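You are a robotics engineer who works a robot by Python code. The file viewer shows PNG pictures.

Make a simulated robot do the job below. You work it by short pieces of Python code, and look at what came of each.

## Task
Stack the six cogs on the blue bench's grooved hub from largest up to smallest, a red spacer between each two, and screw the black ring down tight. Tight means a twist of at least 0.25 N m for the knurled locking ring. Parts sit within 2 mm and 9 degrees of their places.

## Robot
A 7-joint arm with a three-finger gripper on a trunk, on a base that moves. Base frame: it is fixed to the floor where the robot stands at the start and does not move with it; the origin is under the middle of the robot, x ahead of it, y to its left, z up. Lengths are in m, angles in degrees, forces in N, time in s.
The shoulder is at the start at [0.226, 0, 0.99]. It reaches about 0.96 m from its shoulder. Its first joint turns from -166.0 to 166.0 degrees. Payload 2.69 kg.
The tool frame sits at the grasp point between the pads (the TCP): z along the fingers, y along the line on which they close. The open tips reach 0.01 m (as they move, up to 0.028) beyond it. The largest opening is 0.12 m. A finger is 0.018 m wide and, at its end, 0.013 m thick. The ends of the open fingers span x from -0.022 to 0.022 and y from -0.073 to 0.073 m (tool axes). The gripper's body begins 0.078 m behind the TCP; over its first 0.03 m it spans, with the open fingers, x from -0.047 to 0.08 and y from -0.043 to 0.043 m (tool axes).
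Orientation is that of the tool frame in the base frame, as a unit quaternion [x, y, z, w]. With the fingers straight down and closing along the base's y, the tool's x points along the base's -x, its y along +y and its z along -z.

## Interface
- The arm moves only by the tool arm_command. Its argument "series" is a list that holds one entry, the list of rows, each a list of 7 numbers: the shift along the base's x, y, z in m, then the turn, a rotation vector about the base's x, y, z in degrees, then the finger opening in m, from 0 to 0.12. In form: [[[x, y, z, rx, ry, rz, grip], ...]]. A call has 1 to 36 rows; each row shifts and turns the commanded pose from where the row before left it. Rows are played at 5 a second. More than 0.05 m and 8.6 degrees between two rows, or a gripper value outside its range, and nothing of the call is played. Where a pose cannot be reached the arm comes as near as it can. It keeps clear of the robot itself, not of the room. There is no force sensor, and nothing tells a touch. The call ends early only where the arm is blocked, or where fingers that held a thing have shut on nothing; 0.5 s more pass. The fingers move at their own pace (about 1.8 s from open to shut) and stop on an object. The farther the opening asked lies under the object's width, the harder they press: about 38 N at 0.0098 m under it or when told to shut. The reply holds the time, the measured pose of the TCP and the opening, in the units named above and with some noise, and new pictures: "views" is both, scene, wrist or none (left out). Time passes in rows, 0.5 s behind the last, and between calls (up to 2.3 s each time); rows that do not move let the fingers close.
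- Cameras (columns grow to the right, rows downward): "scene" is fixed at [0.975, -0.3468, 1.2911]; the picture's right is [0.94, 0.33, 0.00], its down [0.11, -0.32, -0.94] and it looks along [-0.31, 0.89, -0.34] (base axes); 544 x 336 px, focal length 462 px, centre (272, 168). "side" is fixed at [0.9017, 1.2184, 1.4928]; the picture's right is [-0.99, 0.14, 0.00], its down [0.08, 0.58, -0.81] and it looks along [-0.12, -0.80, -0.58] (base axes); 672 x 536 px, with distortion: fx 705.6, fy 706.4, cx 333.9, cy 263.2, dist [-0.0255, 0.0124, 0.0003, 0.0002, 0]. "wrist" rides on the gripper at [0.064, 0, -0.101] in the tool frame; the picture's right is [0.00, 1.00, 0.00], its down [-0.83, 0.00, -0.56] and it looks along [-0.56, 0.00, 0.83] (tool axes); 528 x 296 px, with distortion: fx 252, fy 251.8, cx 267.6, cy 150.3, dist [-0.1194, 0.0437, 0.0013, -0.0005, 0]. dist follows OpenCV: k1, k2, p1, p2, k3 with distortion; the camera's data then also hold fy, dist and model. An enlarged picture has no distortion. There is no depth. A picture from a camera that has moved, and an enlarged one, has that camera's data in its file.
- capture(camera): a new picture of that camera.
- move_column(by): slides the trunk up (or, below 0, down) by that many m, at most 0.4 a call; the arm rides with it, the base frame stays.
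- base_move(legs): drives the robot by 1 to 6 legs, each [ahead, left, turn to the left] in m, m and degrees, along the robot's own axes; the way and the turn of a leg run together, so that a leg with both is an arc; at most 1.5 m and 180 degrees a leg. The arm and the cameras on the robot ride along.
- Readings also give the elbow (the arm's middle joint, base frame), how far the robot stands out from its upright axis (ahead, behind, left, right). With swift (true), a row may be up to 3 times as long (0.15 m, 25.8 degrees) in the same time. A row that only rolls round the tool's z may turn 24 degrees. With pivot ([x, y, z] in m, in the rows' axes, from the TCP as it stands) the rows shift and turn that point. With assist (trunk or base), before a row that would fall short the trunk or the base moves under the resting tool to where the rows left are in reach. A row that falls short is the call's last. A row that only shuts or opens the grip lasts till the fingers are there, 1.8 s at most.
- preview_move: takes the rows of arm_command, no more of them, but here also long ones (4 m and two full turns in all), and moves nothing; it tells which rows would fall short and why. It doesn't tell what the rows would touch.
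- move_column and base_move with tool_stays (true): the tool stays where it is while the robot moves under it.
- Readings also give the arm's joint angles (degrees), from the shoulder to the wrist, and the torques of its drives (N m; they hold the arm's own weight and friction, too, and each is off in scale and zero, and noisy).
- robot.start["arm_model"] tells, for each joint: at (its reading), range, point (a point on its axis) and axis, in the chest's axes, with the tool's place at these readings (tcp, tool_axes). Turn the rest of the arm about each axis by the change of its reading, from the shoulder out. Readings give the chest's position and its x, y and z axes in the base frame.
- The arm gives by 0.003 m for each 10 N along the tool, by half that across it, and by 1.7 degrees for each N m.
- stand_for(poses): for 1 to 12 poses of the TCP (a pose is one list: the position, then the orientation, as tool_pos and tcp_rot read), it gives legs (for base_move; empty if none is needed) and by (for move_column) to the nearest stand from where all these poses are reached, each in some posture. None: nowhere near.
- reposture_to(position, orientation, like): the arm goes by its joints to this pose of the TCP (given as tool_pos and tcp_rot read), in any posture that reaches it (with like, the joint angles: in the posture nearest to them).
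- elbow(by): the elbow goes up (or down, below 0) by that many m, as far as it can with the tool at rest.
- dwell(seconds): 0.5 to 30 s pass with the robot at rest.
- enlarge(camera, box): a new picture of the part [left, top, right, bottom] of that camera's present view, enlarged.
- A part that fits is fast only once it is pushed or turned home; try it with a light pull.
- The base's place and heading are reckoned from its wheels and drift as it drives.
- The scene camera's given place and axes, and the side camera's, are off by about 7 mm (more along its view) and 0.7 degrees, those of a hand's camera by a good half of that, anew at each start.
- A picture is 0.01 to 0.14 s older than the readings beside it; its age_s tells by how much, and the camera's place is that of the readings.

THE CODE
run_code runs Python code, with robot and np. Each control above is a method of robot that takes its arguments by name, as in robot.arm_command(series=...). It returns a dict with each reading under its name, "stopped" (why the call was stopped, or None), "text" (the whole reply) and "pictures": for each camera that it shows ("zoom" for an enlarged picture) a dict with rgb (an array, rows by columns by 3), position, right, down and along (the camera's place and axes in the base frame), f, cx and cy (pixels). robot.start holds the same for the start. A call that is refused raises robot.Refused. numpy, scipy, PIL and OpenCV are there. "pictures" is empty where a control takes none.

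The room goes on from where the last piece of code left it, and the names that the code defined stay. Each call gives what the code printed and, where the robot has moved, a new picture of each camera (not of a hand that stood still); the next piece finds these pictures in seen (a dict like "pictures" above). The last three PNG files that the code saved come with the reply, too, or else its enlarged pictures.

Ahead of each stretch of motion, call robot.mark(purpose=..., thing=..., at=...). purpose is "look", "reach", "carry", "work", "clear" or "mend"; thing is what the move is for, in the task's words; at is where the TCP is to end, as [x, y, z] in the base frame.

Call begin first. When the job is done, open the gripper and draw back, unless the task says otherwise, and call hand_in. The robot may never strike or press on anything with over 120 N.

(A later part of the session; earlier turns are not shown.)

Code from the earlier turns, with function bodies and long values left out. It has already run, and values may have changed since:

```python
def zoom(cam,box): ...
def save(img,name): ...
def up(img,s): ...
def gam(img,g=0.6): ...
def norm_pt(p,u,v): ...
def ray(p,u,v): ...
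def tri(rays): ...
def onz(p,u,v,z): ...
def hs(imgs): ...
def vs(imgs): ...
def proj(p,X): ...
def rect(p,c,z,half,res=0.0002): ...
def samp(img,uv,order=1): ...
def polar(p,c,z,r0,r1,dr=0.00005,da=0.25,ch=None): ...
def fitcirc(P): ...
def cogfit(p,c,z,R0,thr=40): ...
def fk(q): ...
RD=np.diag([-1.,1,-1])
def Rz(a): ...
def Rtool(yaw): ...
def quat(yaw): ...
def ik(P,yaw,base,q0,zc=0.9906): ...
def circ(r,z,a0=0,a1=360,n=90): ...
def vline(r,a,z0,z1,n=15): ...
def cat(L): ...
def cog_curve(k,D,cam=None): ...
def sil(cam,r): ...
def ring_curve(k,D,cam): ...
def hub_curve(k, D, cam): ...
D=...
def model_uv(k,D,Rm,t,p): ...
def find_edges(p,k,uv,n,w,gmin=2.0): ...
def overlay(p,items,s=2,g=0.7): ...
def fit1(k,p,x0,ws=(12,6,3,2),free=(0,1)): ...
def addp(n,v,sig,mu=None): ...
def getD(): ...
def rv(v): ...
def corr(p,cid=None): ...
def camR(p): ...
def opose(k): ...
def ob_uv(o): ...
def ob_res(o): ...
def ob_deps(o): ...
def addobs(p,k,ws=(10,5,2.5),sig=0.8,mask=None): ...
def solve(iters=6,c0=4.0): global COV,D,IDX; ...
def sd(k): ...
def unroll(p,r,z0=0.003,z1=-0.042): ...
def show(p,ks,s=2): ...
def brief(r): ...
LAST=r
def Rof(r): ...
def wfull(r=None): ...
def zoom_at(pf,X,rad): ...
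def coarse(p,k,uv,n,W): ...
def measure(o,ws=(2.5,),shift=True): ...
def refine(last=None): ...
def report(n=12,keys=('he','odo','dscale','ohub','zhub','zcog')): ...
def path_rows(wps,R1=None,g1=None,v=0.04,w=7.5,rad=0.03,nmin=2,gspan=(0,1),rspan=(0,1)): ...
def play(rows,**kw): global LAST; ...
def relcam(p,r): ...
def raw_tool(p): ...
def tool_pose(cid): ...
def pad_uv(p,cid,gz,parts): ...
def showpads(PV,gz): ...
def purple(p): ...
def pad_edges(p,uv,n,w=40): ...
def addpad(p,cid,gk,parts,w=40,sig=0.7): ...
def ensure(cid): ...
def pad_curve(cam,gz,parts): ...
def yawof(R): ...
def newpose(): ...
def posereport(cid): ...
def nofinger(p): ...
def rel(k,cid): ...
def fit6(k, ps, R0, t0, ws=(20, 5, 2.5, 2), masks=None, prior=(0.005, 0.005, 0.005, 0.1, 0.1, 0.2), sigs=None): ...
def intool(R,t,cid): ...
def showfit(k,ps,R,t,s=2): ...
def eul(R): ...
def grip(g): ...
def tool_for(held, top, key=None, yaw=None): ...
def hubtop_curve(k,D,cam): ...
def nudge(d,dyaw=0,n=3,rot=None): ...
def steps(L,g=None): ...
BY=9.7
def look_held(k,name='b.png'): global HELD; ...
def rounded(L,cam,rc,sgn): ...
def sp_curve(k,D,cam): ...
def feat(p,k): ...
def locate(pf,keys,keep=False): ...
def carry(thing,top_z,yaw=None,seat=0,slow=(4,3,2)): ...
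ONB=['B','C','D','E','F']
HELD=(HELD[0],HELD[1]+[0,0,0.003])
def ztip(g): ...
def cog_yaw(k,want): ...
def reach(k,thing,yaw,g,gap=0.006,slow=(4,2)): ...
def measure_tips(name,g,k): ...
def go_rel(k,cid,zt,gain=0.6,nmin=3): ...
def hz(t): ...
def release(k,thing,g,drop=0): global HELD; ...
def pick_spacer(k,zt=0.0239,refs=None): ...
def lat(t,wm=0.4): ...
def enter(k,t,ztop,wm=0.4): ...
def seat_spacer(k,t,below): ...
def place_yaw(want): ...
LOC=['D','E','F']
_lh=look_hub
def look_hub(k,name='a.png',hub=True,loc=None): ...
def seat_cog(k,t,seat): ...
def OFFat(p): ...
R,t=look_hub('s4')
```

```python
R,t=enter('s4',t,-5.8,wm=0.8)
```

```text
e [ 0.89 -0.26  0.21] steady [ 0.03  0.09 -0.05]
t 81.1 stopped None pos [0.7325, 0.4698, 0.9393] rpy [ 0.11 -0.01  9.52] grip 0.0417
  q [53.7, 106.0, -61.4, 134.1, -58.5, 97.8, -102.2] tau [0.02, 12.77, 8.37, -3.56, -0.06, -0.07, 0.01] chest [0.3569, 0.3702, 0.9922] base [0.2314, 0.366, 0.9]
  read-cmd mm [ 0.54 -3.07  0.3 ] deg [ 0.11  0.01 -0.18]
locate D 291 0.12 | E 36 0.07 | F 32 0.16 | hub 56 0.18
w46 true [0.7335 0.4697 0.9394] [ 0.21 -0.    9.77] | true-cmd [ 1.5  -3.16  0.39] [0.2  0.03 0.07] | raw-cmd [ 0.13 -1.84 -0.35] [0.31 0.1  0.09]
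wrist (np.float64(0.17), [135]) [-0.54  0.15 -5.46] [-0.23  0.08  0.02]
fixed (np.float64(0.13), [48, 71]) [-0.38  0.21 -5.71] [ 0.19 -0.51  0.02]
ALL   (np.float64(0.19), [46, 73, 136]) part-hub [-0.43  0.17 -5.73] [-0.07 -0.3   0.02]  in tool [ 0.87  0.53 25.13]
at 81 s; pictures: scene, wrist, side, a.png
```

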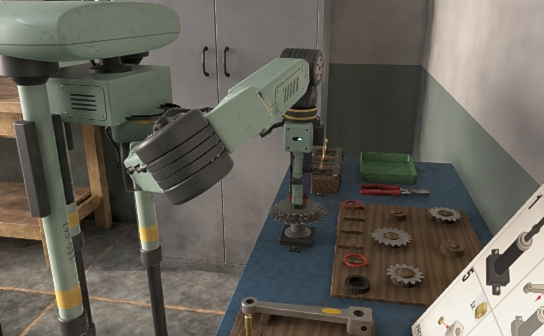

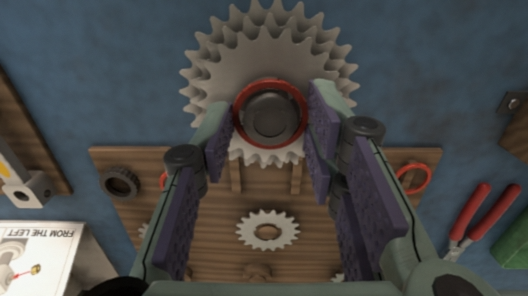

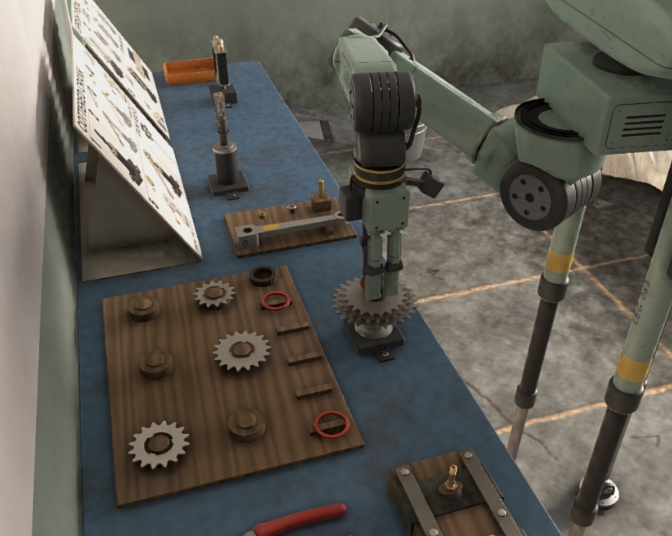

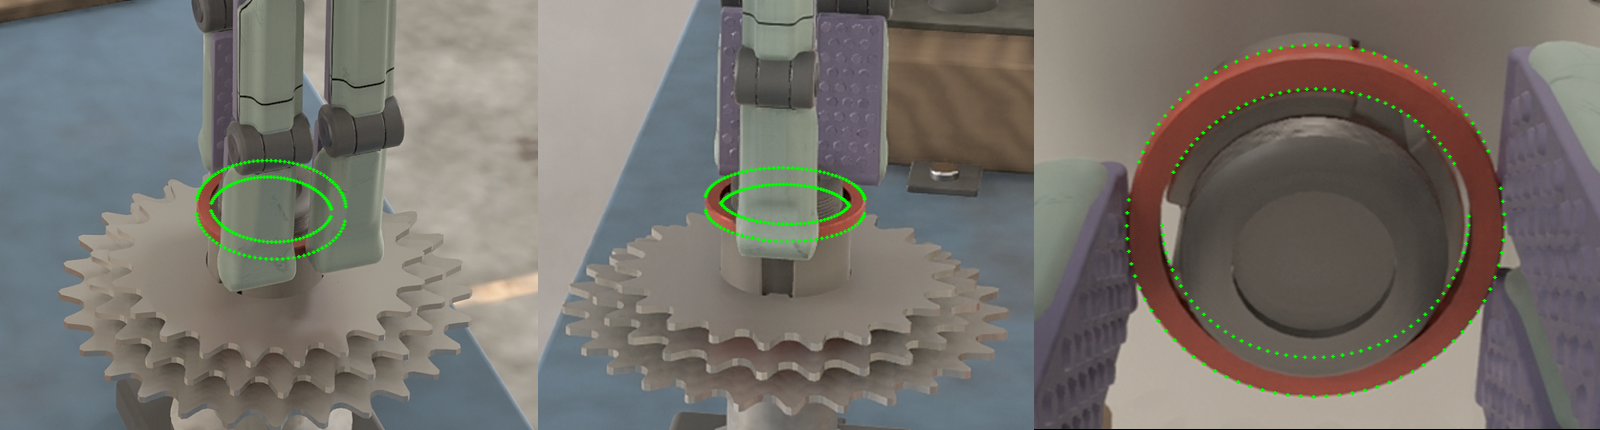

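```python
def seat_spacer(k,t,below):
    under=(0.0292-HELD[1][2])*1000;goal=below+max(under,3.5)+0.1
    e=(t-opose('hub')[1])*1000
    nudge([-0.5*e[0],-0.5*e[1],goal-hz(t)],n=max(2,int(abs(goal-hz(t))/4)+1));R,t=look_hub(k)
    assert hz(t)<goal+1.6
    R,t=release(k,'red spacer',0.052,drop=(hz(t)-below-3.5)/1000)
    assert abs(hz(t)-below-3.5)<0.4 and abs(eul(R)[:2]).max()<1.5
seat_spacer('s4',t,-26.5)
def pick_cog(k,thing,want,refs):
    Dm=2*D['R'+k]*D['scale'];gg=Dm-0.0036
    reach(k,thing,cog_yaw(k,want),round(Dm+0.007,3))
    pf=newpose();locate(pf,[k]+refs,keep=True);x=rel(k,pf['cid']);print('rel',x)
    assert abs(x[0])<3 and abs(x[1])<3
    go_rel(k,pf['cid'],ztip(gg)-0.0040,gain=0.5);grip(round(gg-0.012,3));ONB.remove(k)
    look_held(k,'c.png');u=(ztip(LAST['gripper_width'])-HELD[1][2])*1000;print('tip under top',u)
    assert abs(LAST['gripper_width']-gg)<0.003 and u>2.4 and abs(eul(RD@HELD[0])[:2]).max()<1.5
pick_cog('D','18-tooth cog',0,[])
LOC=['E','F','s5','ring']
carry('18-tooth cog',0.0035,yaw=place_yaw(10),seat=-0.021)
R,t=look_hub('D')
```

```text
t 82.2 stopped None pos [0.733, 0.4697, 0.924] rpy [ 0.11 -0.01  9.52] grip 0.0417
  q [53.9, 104.8, -63.5, 135.5, -60.6, 96.6, -101.9] tau [0.53, 13.49, 7.91, -3.5, -0.26, 0.17, 0.11] chest [0.3568, 0.3702, 0.9923] base [0.2313, 0.366, 0.9]
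  read-cmd mm [ 0.83 -3.09  1.6 ] deg [ 0.11  0.01 -0.18]
locate D 291 0.11 | F 34 0.22 | hub 57 0.13
w47 true [0.7338 0.4692 0.9236] [0.32 0.08 9.75] | true-cmd [ 1.62 -3.59  1.17] [0.3  0.13 0.05] | raw-cmd [ 0.29 -3.    0.24] [0.25 0.   0.07]
wrist (np.float64(0.31), [101]) [ -0.25  -0.35 -21.01] [-0.12 -1.4   0.  ]
fixed (np.float64(0.24), [49, 71]) [  0.05  -0.59 -21.55] [-0.07 -0.18  0.01]
ALL   (np.float64(0.33), [45, 71, 103]) part-hub [ -0.08  -0.32 -21.68] [ 0.13 -0.41  0.  ]  in tool [ 0.81  0.52 25.26]
t 83.1 stopped None pos [0.733, 0.4696, 0.9235] rpy [0.   0.   9.52] grip 0.0516
  q [54.1, 105.5, -63.8, 135.5, -60.4, 96.0, -102.2] tau [0.03, 12.79, 7.96, -3.99, 0.07, 0.04, 0.05] chest [0.3568, 0.3702, 0.9919] base [0.2314, 0.366, 0.9]
  read-cmd mm [ 0.83 -3.19  1.1 ] deg [ 0.    0.   -0.18]
locate D 291 0.15 | F 14 1.73 | hub 54 0.14
w48 true [0.7338 0.4693 0.9224] [0.22 0.01 9.79] | true-cmd [ 1.62 -3.45 -0.01] [0.21 0.05 0.09] | raw-cmd [ 0.65 -2.87 -0.3 ] [0.22 0.03 0.05]
wrist (np.float64(0.15), [107]) [  0.09  -0.2  -23.02] [ 0.17 -0.23  0.04]
fixed (np.float64(0.2), [51, 71]) [  0.18  -0.19 -22.99] [ 0.4  -0.15  0.04]
ALL   (np.float64(0.19), [49, 70, 106]) part-hub [  0.12  -0.2  -23.05] [ 0.25 -0.23  0.04]  in tool [ 0.66  0.51 25.46]
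t 85.8 stopped None pos [0.9189, 0.5009, 0.8717] rpy [0.   0.   0.57] grip 0.0862
  q [39.0, 102.5, -82.2, 104.9, -75.8, 94.1, -112.6] tau [0.39, 18.56, 11.56, -1.52, -0.07, -0.04, 0.04] chest [0.3573, 0.3716, 0.9896] base [0.2314, 0.366, 0.9]
  read-cmd mm [-0.14 -3.37  0.07] deg [0.   0.   0.06]
elbow [0.7533, 0.1823, 1.0702]
locate D 291 0.15
w49 true [0.9204 0.501  0.8711] [0.   0.11 0.68] | true-cmd [ 1.34 -3.31 -0.55] [-0.    0.11  0.17] | raw-cmd [ 1.15 -2.75 -0.03] [0.08 0.   0.2 ]
rel [ 0.1972  0.512  28.4432]
d [-0.0847 -0.1451 -7.7103]
t 86.7 stopped None pos [0.9183, 0.5025, 0.8633] rpy [ 0.11 -0.    0.57] grip 0.0862
  q [38.9, 102.0, -82.8, 105.3, -76.4, 93.5, -112.4] tau [0.21, 18.83, 11.54, -1.42, -0.11, -0.01, 0.03] chest [0.3573, 0.3716, 0.9896] base [0.2313, 0.366, 0.9]
  read-cmd mm [-0.66 -1.63 -0.62] deg [0.11 0.   0.06]
t 87.7 stopped None pos [0.9188, 0.5012, 0.865] rpy [ 0.11 -0.    0.57] grip 0.0758
  q [39.1, 102.0, -82.8, 105.2, -76.4, 93.5, -112.5] tau [0.1, 19.09, 11.22, -1.66, 0.02, 0.0, 0.05] chest [0.3572, 0.3716, 0.9896] base [0.2313, 0.366, 0.9]
  read-cmd mm [-0.16 -2.93  1.08] deg [0.11 0.   0.06]
(np.float64(0.09), [273], array([0.05, 0.02, 0.1 , 0.14, 0.14, 0.05])) in tool [-0.03  0.08 21.24] [-0.22 -0.08 19.76] moved [-1.37 -0.85  0.54]
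tip under top 3.5232379338815365
t 91.0 stopped None pos [0.7318, 0.4709, 0.9452] rpy [ 0.25  0.07 19.56] grip 0.0758
  q [53.1, 105.7, -60.3, 133.3, -57.8, 99.2, -111.8] tau [0.29, 13.37, 8.5, -3.66, -0.11, -0.05, 0.07] chest [0.3572, 0.3716, 0.9899] base [0.2313, 0.366, 0.9]
  read-cmd mm [ 0.18 -2.03  0.37] deg [ 0.21  0.15 -0.2 ]
elbow [0.6873, 0.1193, 1.105]
locate F 60 0.23 | s5 1 0.04 | ring 90 0.07 | hub 51 0.16
w51 true [0.7332 0.47   0.9458] [ 0.23  0.06 19.72] | true-cmd [ 1.61 -2.96  0.97] [ 0.2   0.13 -0.04] | raw-cmd [ 0.77 -2.77  0.32] [0.07 0.08 0.01]
wrist (np.float64(0.16), [256]) [0.33 0.15 4.4 ] [-0.2  0.  39.4]
fixed (np.float64(0.19), [157, 191]) [0.46 0.1  4.43] [-0.15 -0.03 39.34]
ALL   (np.float64(0.23), [156, 189, 251]) part-hub [0.39 0.13 4.41] [-0.16 -0.03 39.37] key err -0.30 in tool [-0.15  0.05 21.4 ]
at 91 s; pictures: scene, wrist, side, b.png, c.png, a.png
```

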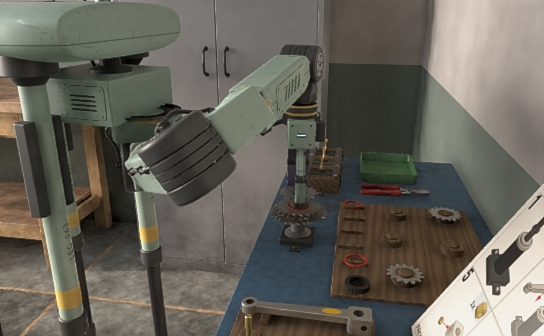

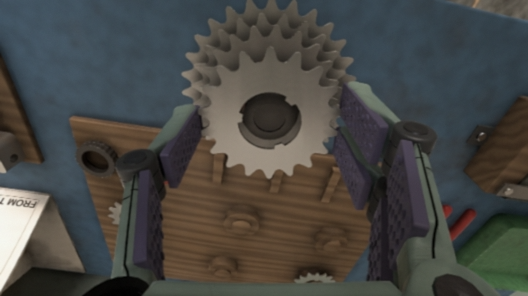

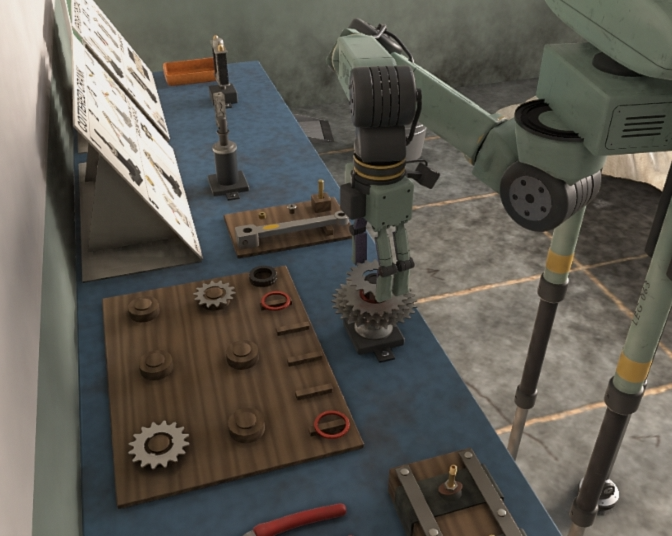

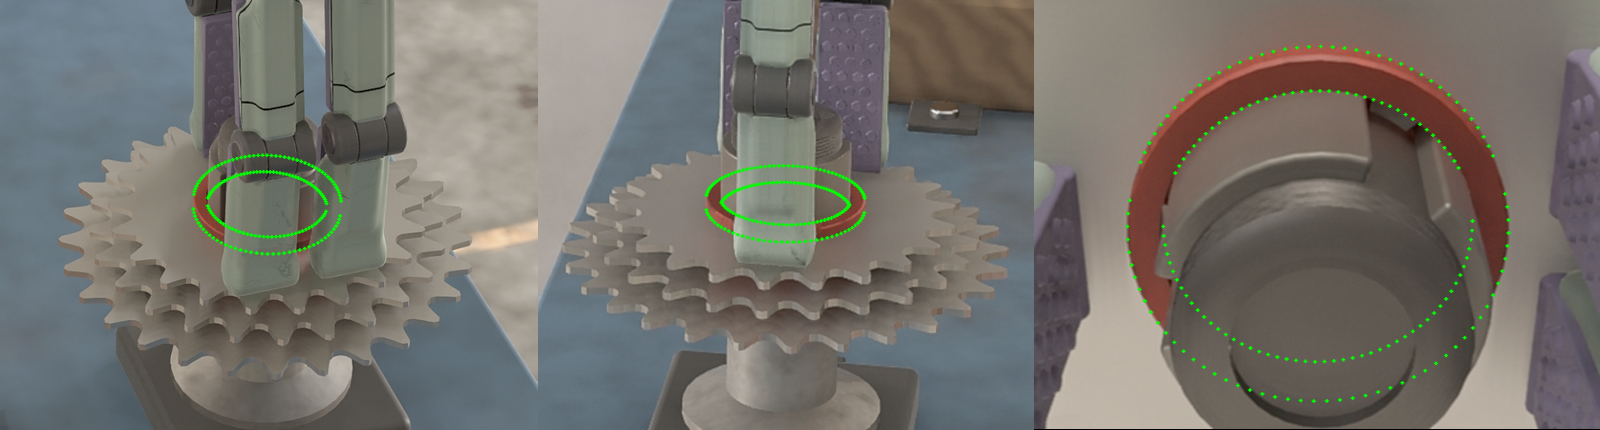

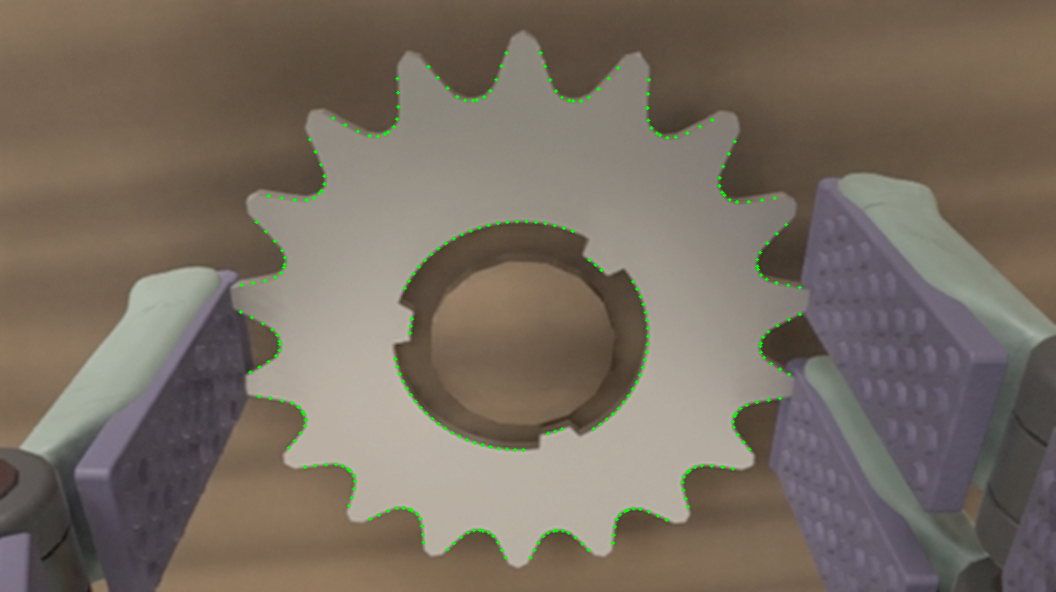

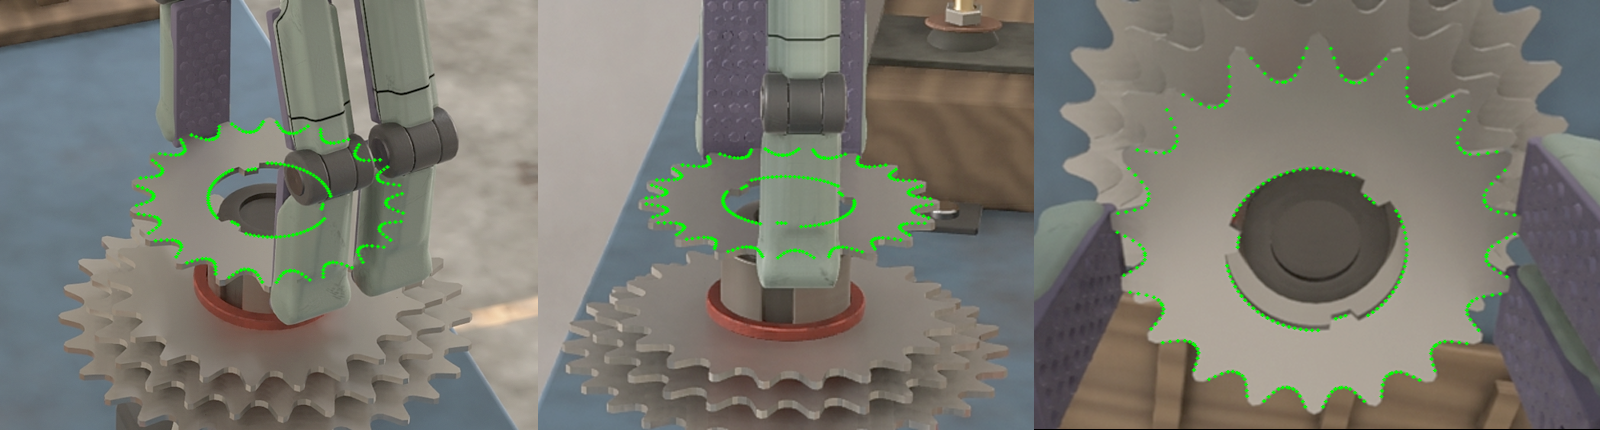

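```python
OFFH=np.array([0.0014,-0.0031,0.0003])
R,t=enter('D',t,-7.6,wm=0.6)
if hz(t)<-6.4: R,t=seat_cog('D',t,-21.03)
```

```text
e [0.39 0.13 4.41] steady [ 0.18 -0.02  3.74]
t 92.9 stopped None pos [0.7309, 0.4709, 0.9335] rpy [ 0.25  0.07 19.56] grip 0.0758
  q [53.2, 104.9, -61.6, 134.5, -59.2, 98.3, -111.4] tau [0.26, 13.23, 8.32, -3.77, -0.09, 0.0, 0.08] chest [0.3572, 0.3716, 0.9899] base [0.2313, 0.366, 0.9]
  read-cmd mm [-0.42 -1.96  0.41] deg [ 0.21  0.15 -0.2 ]
locate F 79 0.22 | s5 4 6.36 | ring 90 0.07 | hub 54 0.11
w52 true [0.7325 0.4699 0.9341] [ 0.21  0.03 19.73] | true-cmd [ 1.15 -2.95  1.06] [ 0.19  0.1  -0.03] | raw-cmd [ 0.79 -1.61  1.88] [0.11 0.07 0.02]
wrist (np.float64(0.26), [253]) [-0.48  0.03 -7.34] [ 0.07 -0.58 39.43]
fixed (np.float64(0.25), [130, 178]) [-0.33  0.05 -7.39] [-0.14 -0.13 39.35]
ALL   (np.float64(0.25), [131, 176, 244]) part-hub [-0.36  0.07 -7.41] [-0.13 -0.2  39.37] key err -0.30 in tool [-0.16  0.06 21.56]
t 94.1 stopped None pos [0.7322, 0.4719, 0.9212] rpy [ 0.23 -0.04 19.56] grip 0.0758
  q [53.3, 103.9, -63.4, 135.7, -61.0, 97.4, -111.2] tau [-0.01, 12.26, 7.41, -3.55, -0.21, -0.08, 0.05] chest [0.3571, 0.3715, 0.99] base [0.2314, 0.366, 0.9]
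  read-cmd mm [ 0.65 -0.93  2.44] deg [ 0.23  0.04 -0.2 ]
locate F 97 0.16 | s5 1 2.16 | ring 90 0.09 | hub 54 0.13
w53 true [0.733  0.47   0.9205] [ 0.26 -0.03 19.75] | true-cmd [ 1.44 -2.83  1.72] [ 0.25  0.06 -0.01] | raw-cmd [ 0.97 -3.42  1.95] [ 0.18 -0.04 -0.04]
wrist (np.float64(0.45), [188]) [ -0.08   0.14 -20.75] [ 0.3  -1.11 39.64]
fixed (np.float64(0.31), [121, 183]) [  0.18   0.14 -21.03] [-0.09 -0.1  39.4 ]
ALL   (np.float64(0.29), [124, 180, 177]) part-hub [  0.14   0.17 -21.04] [-0.06 -0.14 39.38] key err -0.29 in tool [-0.12  0.06 21.53]
at 94 s; pictures: scene, wrist, side, a.png
```

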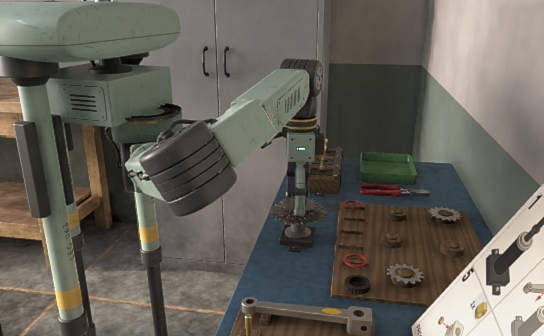

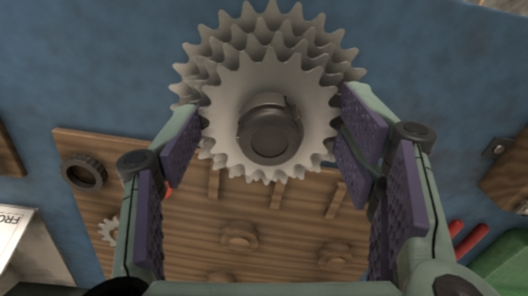

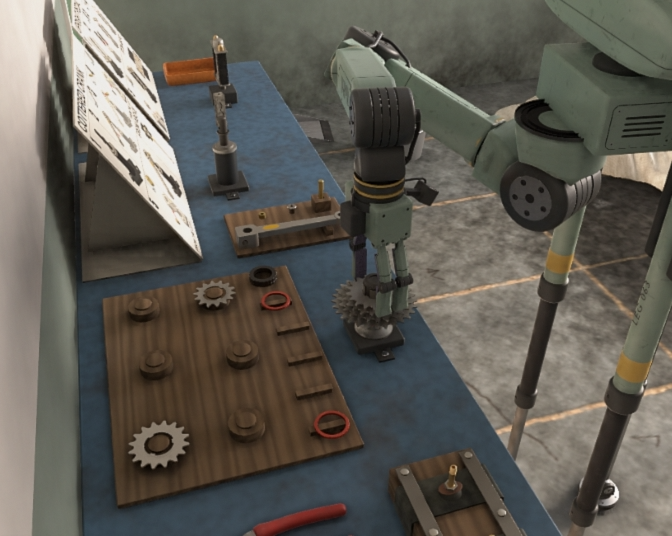

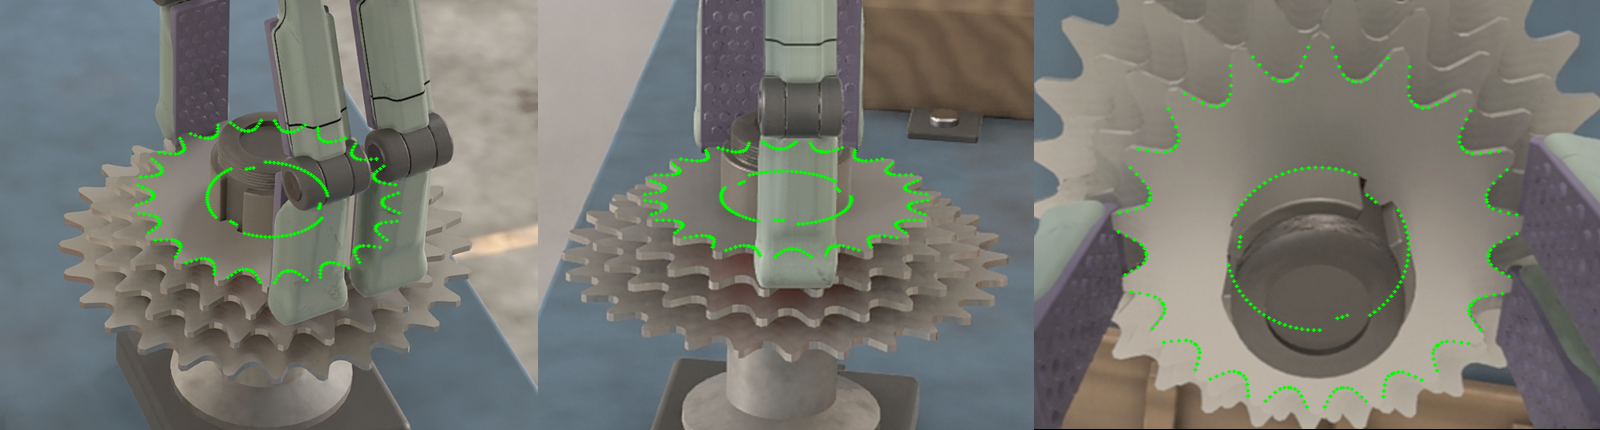

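```python
LOC=['F','ring']
R,t=release('D','18-tooth cog',0.086)
assert abs(hz(t)+21.03)<0.4
def OFFat(p): return np.array([0.0014,-0.0031,-0.0006])+(p[0]-0.733)/0.3*np.array([-0.0004,0.0,0.0])
pick_spacer('s1',zt=0.0245,refs=['ring','F'])
assert LAST['gripper_width']>0.04 and 0.022<HELD[1][2]<0.0257
LOC=['s5','ring']
carry('red spacer',0.0,yaw=BY,seat=-0.016)
R,t=look_hub('s1')
R,t=enter('s1',t,-5.6,wm=0.65)
```

```text
t 94.7 stopped None pos [0.732, 0.4708, 0.9187] rpy [ 0.23 -0.04 19.56] grip 0.086
  q [53.3, 103.8, -63.7, 135.9, -61.3, 97.2, -111.1] tau [0.18, 13.67, 8.73, -3.55, -0.01, 0.1, 0.05] chest [0.3572, 0.3716, 0.9899] base [0.2314, 0.366, 0.9]
  read-cmd mm [ 0.45 -2.03 -0.06] deg [ 0.23  0.04 -0.2 ]
locate F 43 0.31 | ring 89 0.08 | hub 52 0.10
w54 true [0.7331 0.4702 0.9182] [ 0.3  -0.   19.73] | true-cmd [ 1.56 -2.65 -0.54] [ 0.29  0.1  -0.03] | raw-cmd [ 0.14 -2.71 -0.1 ] [0.25 0.13 0.04]
wrist (np.float64(0.52), [195]) [ -0.02   0.11 -20.81] [ 0.43 -1.13 39.56]
fixed (np.float64(0.25), [142, 187]) [  0.19   0.18 -21.  ] [ 0.07 -0.04 39.3 ]
ALL   (np.float64(0.26), [142, 189, 186]) part-hub [  0.17   0.14 -21.  ] [ 0.05 -0.05 39.34] key err -0.33 in tool [ 0.02 -0.11 19.23]
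t 97.4 stopped None pos [0.8666, 0.3946, 0.8717] rpy [0.02 0.23 9.4 ] grip 0.0488
  q [58.3, 99.8, -77.3, 118.7, -75.1, 96.2, -126.5] tau [-0.04, 16.85, 10.82, -1.97, -0.03, 0.09, 0.07] chest [0.3557, 0.3708, 0.9914] base [0.2313, 0.366, 0.9]
  read-cmd mm [ 0.67 -2.81 -0.79] deg [-0.02  0.23 -0.3 ]
elbow [0.6743, 0.0904, 1.0607]
locate s1 176 0.22 | ring 90 0.10 | F 212 0.09
w55 true [0.8675 0.3941 0.872 ] [0.09 0.15 9.72] | true-cmd [ 1.59 -3.33 -0.52] [0.07 0.16 0.02] | raw-cmd [ 0.84 -3.26 -1.04] [0.07 0.06 0.04]
rel [ 0.24    0.2321 33.8348]
d [-0.0861 -0.2863 -9.3024]
t 98.3 stopped None pos [0.8681, 0.3938, 0.8634] rpy [0.02 0.23 9.4 ] grip 0.0488
  q [58.3, 99.2, -78.3, 119.1, -76.0, 95.6, -126.5] tau [0.68, 16.75, 10.69, -1.37, -0.1, 0.01, 0.07] chest [0.3558, 0.3709, 0.9914] base [0.2313, 0.366, 0.9]
  read-cmd mm [ 2.25 -3.32  0.21] deg [-0.02  0.23 -0.3 ]
t 99.1 stopped None pos [0.8681, 0.3939, 0.8636] rpy [0.02 0.23 9.4 ] grip 0.0414
  q [58.3, 99.2, -78.3, 119.1, -76.0, 95.6, -126.5] tau [0.19, 16.73, 10.94, -1.69, -0.03, 0.08, 0.07] chest [0.3557, 0.3709, 0.9914] base [0.2313, 0.366, 0.9]
  read-cmd mm [ 2.25 -3.22  0.41] deg [-0.02  0.23 -0.3 ]
locate ring 90 0.08 | F 184 0.08
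w56 true [0.868  0.394  0.8631] [0.1  0.13 9.73] | true-cmd [ 2.12 -3.09 -0.1 ] [0.07 0.15 0.03] | raw-cmd [ 2.01 -2.33  0.48] [0.04 0.12 0.04]
(np.float64(0.18), [165], array([0.07, 0.03, 0.18, 0.19, 0.23, 0.01])) in tool [ 0.7   0.51 25.03] [-0.25 -0.02 -9.73] moved [-0.03  0.15 -0.08]
tip under top 2.9524165765186865
t 102.2 stopped None pos [0.7326, 0.4694, 0.9454] rpy [0.02 0.23 9.4 ] grip 0.0414
  q [56.0, 110.8, -62.0, 133.2, -55.7, 94.4, -105.1] tau [0.9, 12.49, 8.44, -4.24, -0.15, 0.03, -0.01] chest [0.3573, 0.3713, 0.9893] base [0.2313, 0.366, 0.9]
  read-cmd mm [ 0.31 -3.33  0.68] deg [-0.02  0.23 -0.3 ]
elbow [0.6698, 0.1177, 1.1351]
locate s5 144 0.13 | ring 90 0.05 | hub 57 0.22
w57 true [0.7339 0.4698 0.9455] [0.14 0.19 9.69] | true-cmd [ 1.56 -2.97  0.75] [ 0.1   0.21 -0.01] | raw-cmd [ 0.74 -1.92 -0.13] [ 0.09  0.2  -0.02]
wrist (np.float64(0.31), [167]) [0.1  0.21 0.41] [ 0.02 -0.08 -0.04]
fixed (np.float64(0.16), [58, 90]) [0.09 0.33 0.39] [ 0.29  0.08 -0.04]
ALL   (np.float64(0.26), [59, 89, 165]) part-hub [0.1  0.22 0.39] [ 0.22  0.04 -0.04]  in tool [ 0.66  0.55 25.09]
   e [0.1  0.22 0.39] steady [-0.06  0.09 -0.06]
t 103.6 stopped None pos [0.7322, 0.47, 0.9396] rpy [0.02 0.23 9.4 ] grip 0.0414
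  q [56.0, 110.4, -62.8, 133.8, -56.5, 93.9, -104.9] tau [0.17, 12.37, 8.25, -4.18, -0.15, -0.02, 0.04] chest [0.3573, 0.3713, 0.9893] base [0.2313, 0.366, 0.9]
  read-cmd mm [-0.05 -2.56  0.71] deg [-0.02  0.23 -0.3 ]
locate s5 148 0.14 | ring 90 0.07 | hub 58 0.25
w58 true [0.7339 0.4696 0.9391] [0.11 0.19 9.72] | true-cmd [ 1.63 -2.91  0.21] [0.08 0.2  0.02] | raw-cmd [ 1.1  -2.09  0.11] [0.08 0.29 0.13]
wrist (np.float64(0.24), [138]) [ 0.09  0.08 -5.96] [-0.27  0.36 -0.01]
fixed (np.float64(0.12), [48, 72]) [ 0.14  0.01 -5.85] [ 0.03 -0.06 -0.01]
ALL   (np.float64(0.28), [47, 72, 138]) part-hub [ 0.07  0.05 -5.88] [-0.08  0.28 -0.01]  in tool [ 0.73  0.52 24.98]
at 104 s; pictures: scene, wrist, side, b.png, c.png, a.png
```

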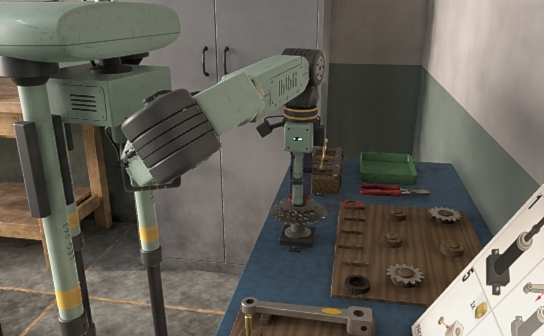

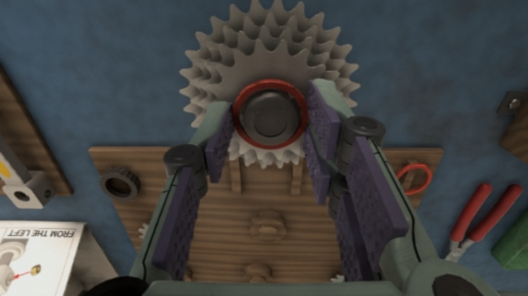

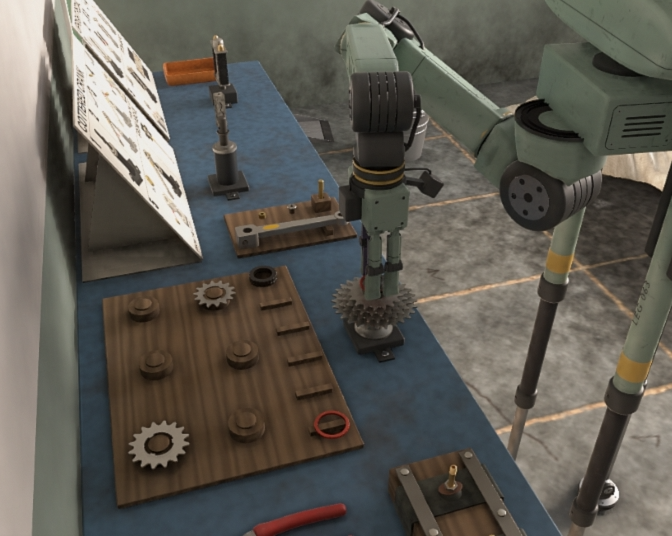

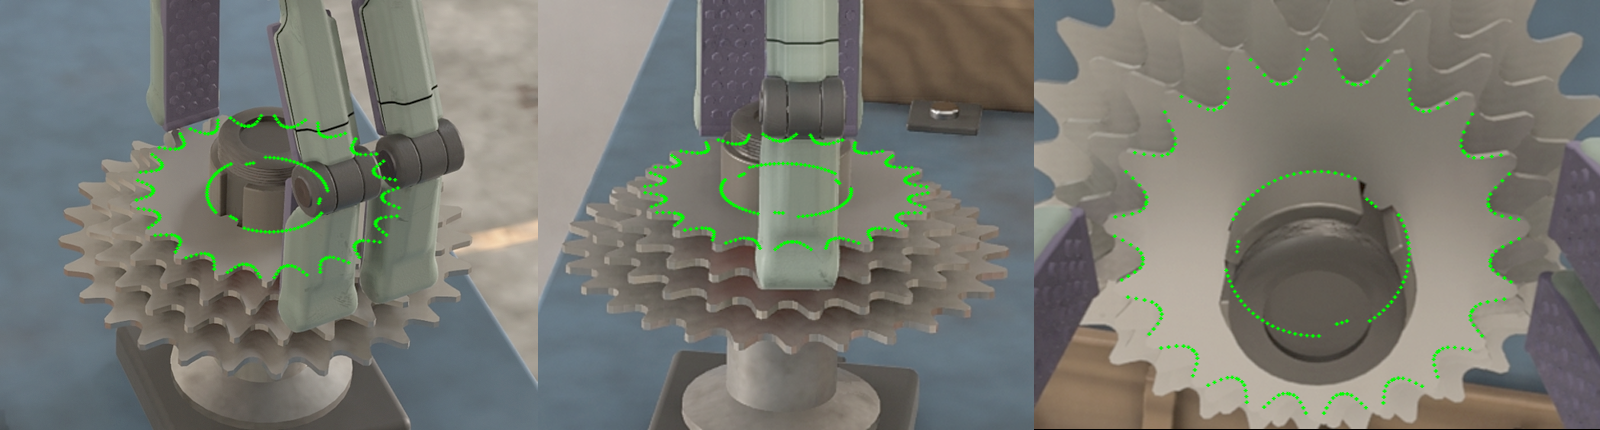

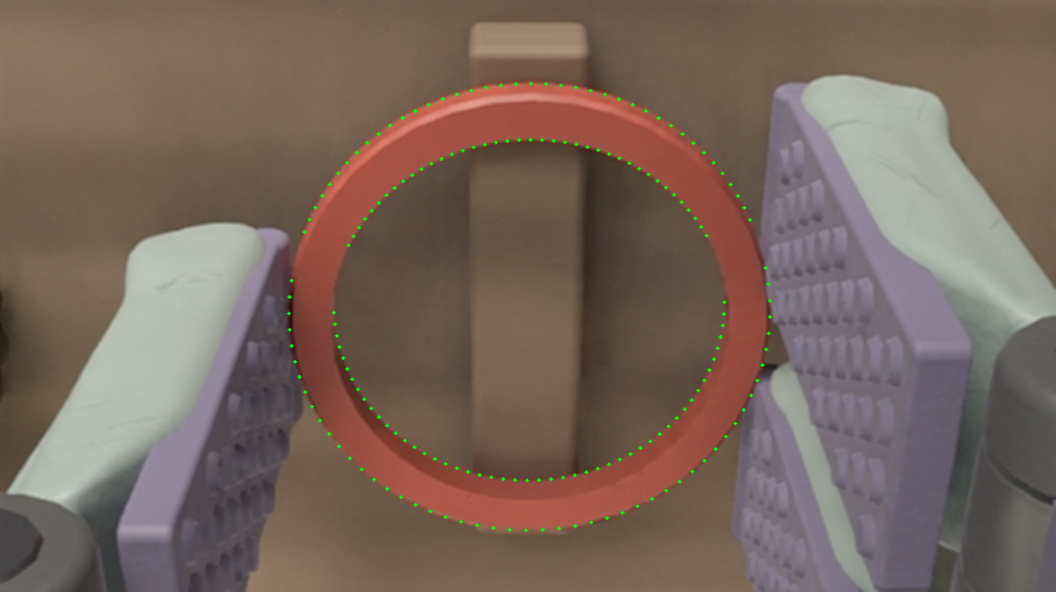

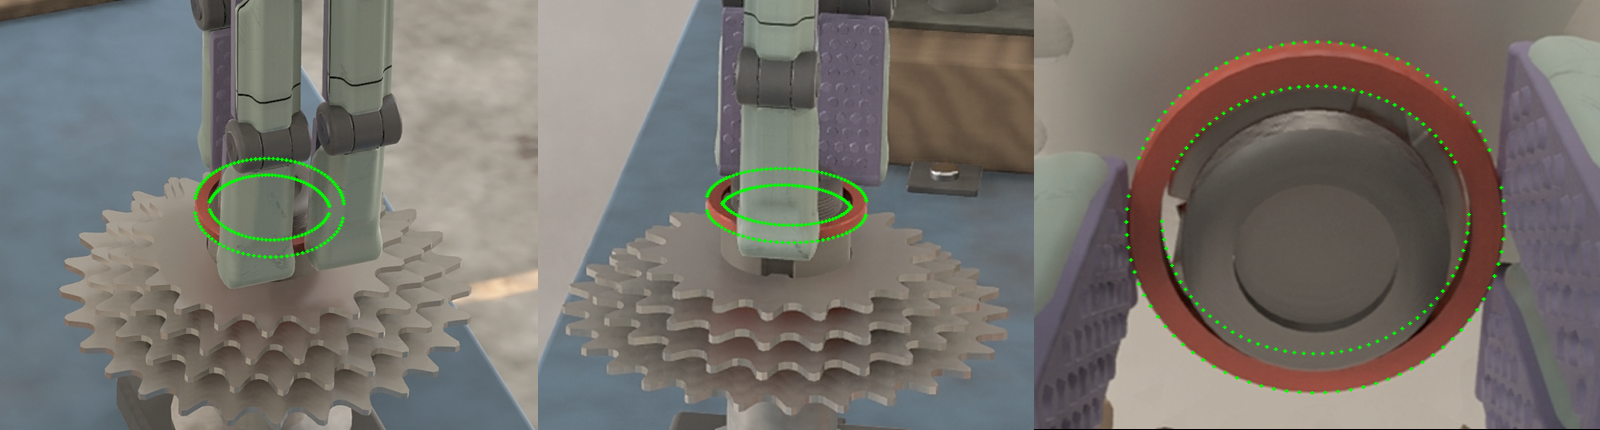

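```python
seat_spacer('s1',t,-21.02)
pick_cog('E','16-tooth cog',26,[])
LOC=['F','s5','ring']
carry('16-tooth cog',0.003,yaw=place_yaw(0),seat=-0.0155)
R,t=look_hub('E')
```

```text
t 104.4 stopped None pos [0.734, 0.4705, 0.9293] rpy [0.02 0.23 9.4 ] grip 0.0414
  q [56.0, 109.8, -64.1, 134.8, -57.8, 93.0, -104.6] tau [0.24, 12.76, 8.86, -3.59, -0.07, -0.02, 0.03] chest [0.3574, 0.3713, 0.9893] base [0.2313, 0.366, 0.9]
  read-cmd mm [ 1.78 -2.03  1.24] deg [-0.02  0.23 -0.3 ]
locate s5 148 0.14 | ring 90 0.06 | hub 57 0.22
w59 true [0.7341 0.4694 0.929 ] [0.08 0.18 9.68] | true-cmd [ 1.87 -3.16  0.98] [ 0.04  0.19 -0.02] | raw-cmd [ 0.76 -1.21  0.17] [0.11 0.17 0.04]
wrist (np.float64(0.2), [106]) [  0.37  -0.19 -16.17] [-0.14 -0.23 -0.05]
fixed (np.float64(0.31), [49, 74]) [  0.32  -0.06 -15.91] [-0.38  0.1  -0.05]
ALL   (np.float64(0.28), [51, 76, 108]) part-hub [  0.29  -0.2  -15.95] [-0.52  0.01 -0.05]  in tool [ 0.71  0.56 25.  ]
t 105.2 stopped None pos [0.7339, 0.4706, 0.9295] rpy [0.02 0.23 9.4 ] grip 0.0516
  q [56.0, 109.8, -64.1, 134.8, -57.8, 93.0, -104.6] tau [-0.11, 12.93, 8.52, -4.31, 0.01, 0.01, 0.05] chest [0.3573, 0.3713, 0.9893] base [0.2313, 0.366, 0.9]
  read-cmd mm [ 1.68 -1.93  1.44] deg [-0.02  0.23 -0.3 ]
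locate s5 108 0.14 | ring 90 0.07 | hub 56 0.23
w60 true [0.734  0.4695 0.9284] [0.09 0.18 9.7 ] | true-cmd [ 1.78 -3.06  0.37] [0.06 0.19 0.  ] | raw-cmd [ 0.69 -1.15  0.39] [0.13 0.15 0.06]
wrist (np.float64(0.16), [114]) [  0.38  -0.12 -17.99] [-0.02 -0.57 -0.03]
fixed (np.float64(0.17), [47, 74]) [  0.29  -0.21 -17.73] [ 0.04 -0.11 -0.03]
ALL   (np.float64(0.2), [50, 74, 114]) part-hub [  0.29  -0.15 -17.75] [ 0.14 -0.22 -0.03]  in tool [ 0.63  0.49 26.2 ]
t 108.9 stopped None pos [1.0211, 0.6508, 0.8731] rpy [-0.06  0.25 26.01] grip 0.0782
  q [8.3, 103.1, -90.4, 66.5, -77.7, 95.0, -146.7] tau [1.24, 25.39, 10.69, -1.16, -0.06, 0.06, 0.1] chest [0.3573, 0.3713, 0.9893] base [0.2313, 0.366, 0.9]
  read-cmd mm [ 0.24 -2.49 -0.3 ] deg [-0.16  0.2  -0.25]
elbow [0.8068, 0.3601, 1.0731]
locate E 259 0.12
w61 true [1.0212 0.6504 0.8733] [-0.04  0.27 26.27] | true-cmd [ 0.34 -2.9  -0.06] [-0.15  0.23  0.  ] | raw-cmd [-0.42 -3.95 -0.87] [-0.15  0.2  -0.02]
rel [-0.6658 -0.4631 30.6929]
d [ 0.6048 -0.4011 -8.4253]
t 109.8 stopped None pos [1.0207, 0.6491, 0.8653] rpy [-0.06  0.25 26.01] grip 0.0782
  q [8.3, 102.5, -90.8, 66.6, -78.1, 94.4, -146.7] tau [0.51, 25.11, 10.27, -1.25, -0.09, 0.0, 0.14] chest [0.3573, 0.3713, 0.9893] base [0.2314, 0.366, 0.9]
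  read-cmd mm [-0.77 -3.79  0.33] deg [-0.16  0.2  -0.25]
t 110.8 stopped None pos [1.0207, 0.6491, 0.8654] rpy [-0.06  0.25 26.01] grip 0.0677
  q [8.3, 102.5, -90.8, 66.7, -78.1, 94.4, -146.7] tau [0.38, 25.16, 9.82, -1.62, 0.01, 0.09, 0.06] chest [0.3573, 0.3713, 0.9893] base [0.2313, 0.366, 0.9]
  read-cmd mm [-0.77 -3.79  0.43] deg [-0.16  0.2  -0.25]
(np.float64(0.13), [249], array([0.06, 0.03, 0.12, 0.16, 0.17, 0.06])) in tool [-0.06  0.09 22.34] [  0.31  -0.29 -78.62] moved [-0.24 -0.48  1.09]
tip under top 3.7049543482760363
t 115.1 stopped None pos [0.7318, 0.4714, 0.9452] rpy [ 0.    0.   -2.06] grip 0.0677
  q [54.8, 109.0, -61.3, 133.4, -56.6, 96.2, -92.1] tau [1.12, 12.73, 9.05, -4.7, 0.05, 0.1, 0.05] chest [0.3574, 0.3713, 0.9895] base [0.2313, 0.366, 0.9]
  read-cmd mm [ 0.35 -1.63  0.17] deg [ 0.   0.  -0.2]
elbow [0.6815, 0.1192, 1.1254]
locate F 234 0.07 | s5 165 0.16 | ring 14 1.22 | hub 54 0.26
w63 true [0.7331 0.4703 0.9454] [-0.11  0.01 -1.75] | true-cmd [ 1.65 -2.78  0.4 ] [-0.1   0.02  0.11] | raw-cmd [ 1.63 -2.33  0.31] [-0.11  0.05  0.23]
wrist (np.float64(0.18), [226]) [0.47 0.26 2.75] [  0.35  -0.4  -80.27]
fixed (np.float64(0.14), [117, 144]) [0.33 0.28 2.66] [  0.18  -0.18 -80.31]
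ALL   (np.float64(0.22), [122, 144, 219]) part-hub [0.47 0.28 2.71] [  0.19  -0.21 -80.3 ] key err 0.03 in tool [-0.29  0.1  22.72]
at 115 s; pictures: scene, wrist, side, b.png, c.png, a.png
```

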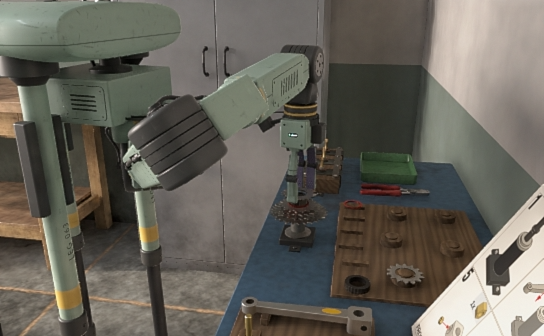

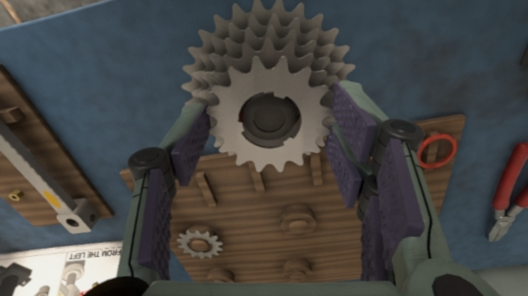

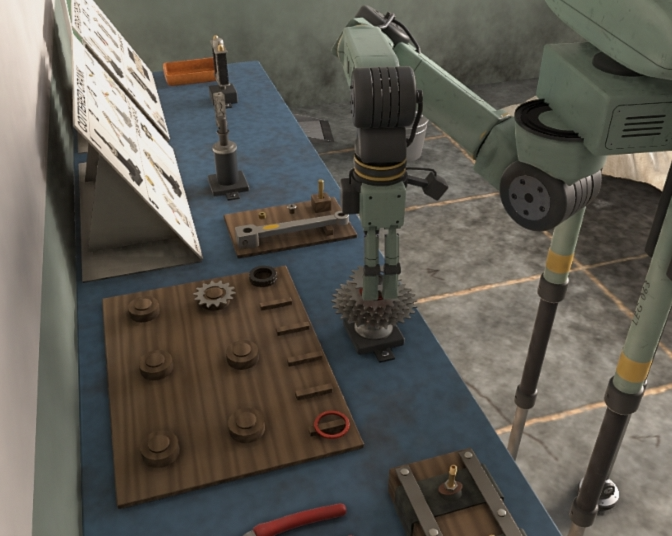

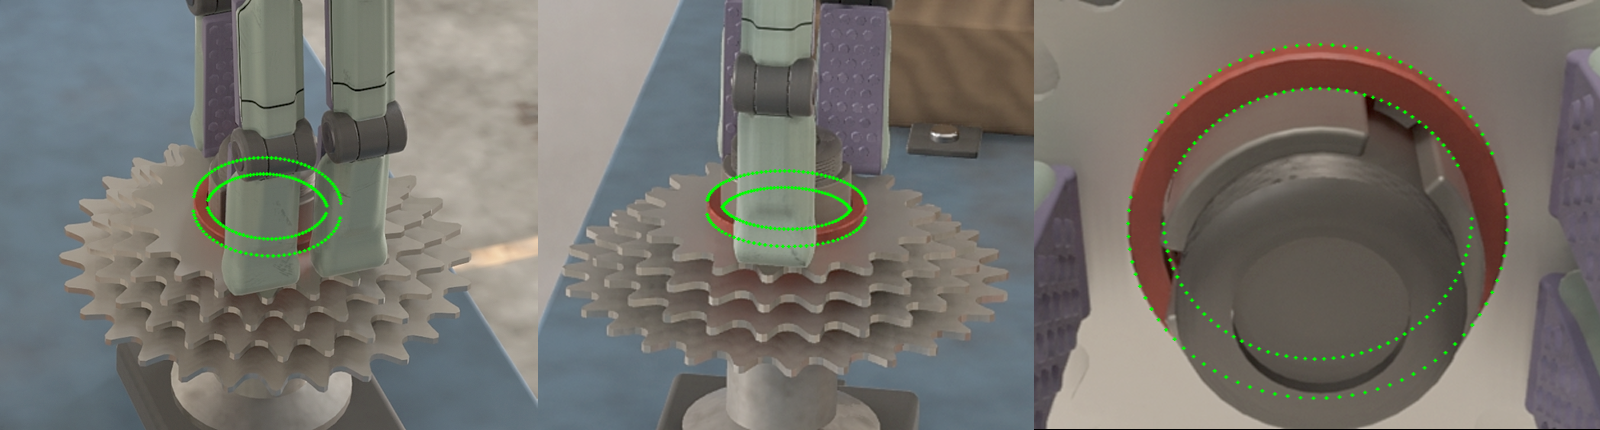

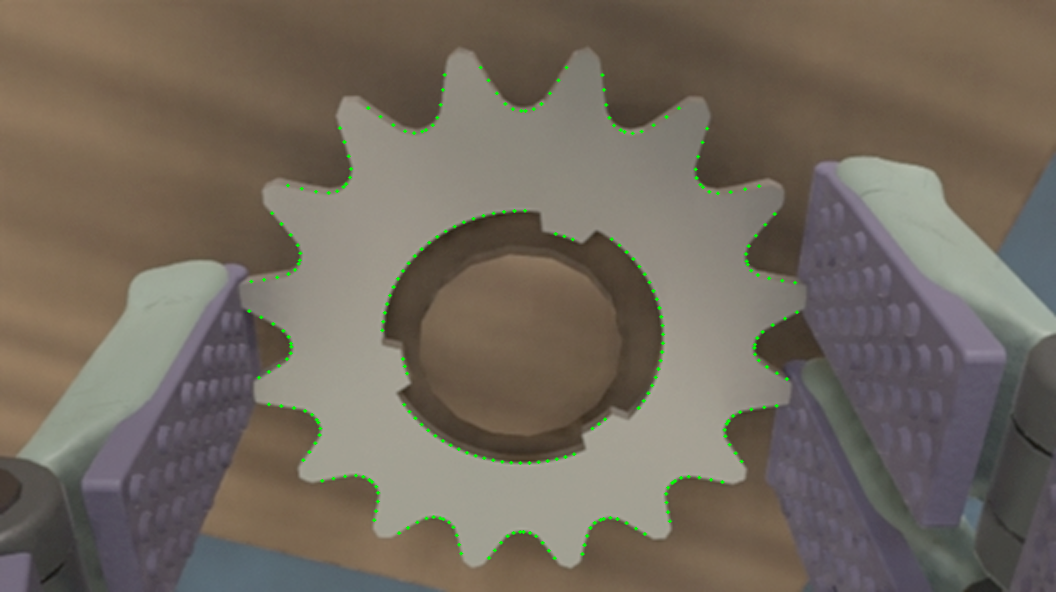

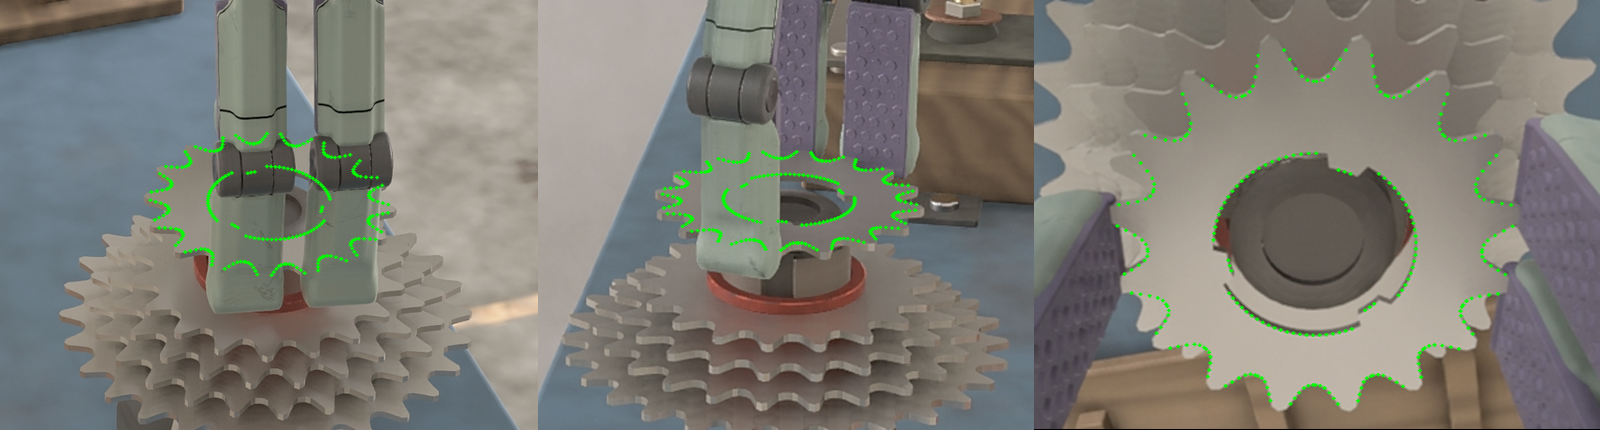

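```python
LOC=['F','s5'];OFFH=np.array([0.00145,-0.0030,0.0004])
R,t=enter('E',t,-7.6,wm=0.4)
if hz(t)<-6.4: R,t=seat_cog('E',t,-15.55)
```

```text
e [0.47 0.28 2.71] steady [0.27 0.06 2.71]
t 116.8 stopped None pos [0.7326, 0.4702, 0.9353] rpy [ 0.   -0.11 -2.06] grip 0.0677
  q [55.1, 108.9, -62.7, 134.5, -57.6, 94.9, -92.0] tau [0.0, 12.5, 8.46, -4.0, 0.01, -0.04, 0.08] chest [0.3574, 0.3713, 0.9893] base [0.2314, 0.366, 0.9]
  read-cmd mm [ 1.5  -2.68  0.58] deg [-0.   -0.11 -0.2 ]
locate F 228 0.08 | s5 178 0.16 | hub 54 0.21
w64 true [0.7324 0.47   0.935 ] [-0.15 -0.08 -1.74] | true-cmd [ 1.26 -2.88  0.33] [-0.16 -0.08  0.12] | raw-cmd [ 0.7  -2.15 -0.24] [-0.18 -0.07  0.2 ]
wrist (np.float64(0.54), [208]) [-0.41 -0.03 -6.63] [ -0.51  -5.08 -80.32]
fixed (np.float64(0.77), [64, 68]) [-0.33 -0.1  -6.68] [ -1.28  -5.07 -80.59]
ALL   (np.float64(0.58), [63, 69, 203]) part-hub [-0.41 -0.03 -6.71] [ -1.12  -4.9  -80.41] key err -0.08 in tool [-0.12  0.05 21.76]
t 117.6 stopped None pos [0.7312, 0.47, 0.9278] rpy [-0.11 -0.   -2.06] grip 0.0677
  q [55.1, 108.4, -63.8, 135.2, -58.6, 94.2, -91.8] tau [0.03, 12.3, 6.99, -3.21, -0.16, -0.04, 0.05] chest [0.3572, 0.3712, 0.9894] base [0.2314, 0.366, 0.9]
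  read-cmd mm [-0.16 -2.9   2.62] deg [-0.11  0.   -0.2 ]
locate F 232 0.09 | s5 178 0.14 | hub 50 0.21
w65 true [0.7324 0.47   0.9275] [-0.16  0.03 -1.76] | true-cmd [ 1.04 -2.9   2.36] [-0.16  0.03  0.1 ] | raw-cmd [ 0.9  -2.39  2.12] [-0.08  0.01  0.11]
wrist (np.float64(0.45), [174]) [ -0.43  -0.02 -14.73] [  0.28  -2.29 -80.26]
fixed (np.float64(0.33), [96, 132]) [ -0.21   0.   -15.28] [  0.25  -0.28 -80.31]
ALL   (np.float64(0.29), [93, 127, 158]) part-hub [ -0.25  -0.   -15.28] [  0.25  -0.29 -80.31] key err 0.02 in tool [-0.28  0.09 22.82]
at 118 s; pictures: scene, wrist, side, a.png
```

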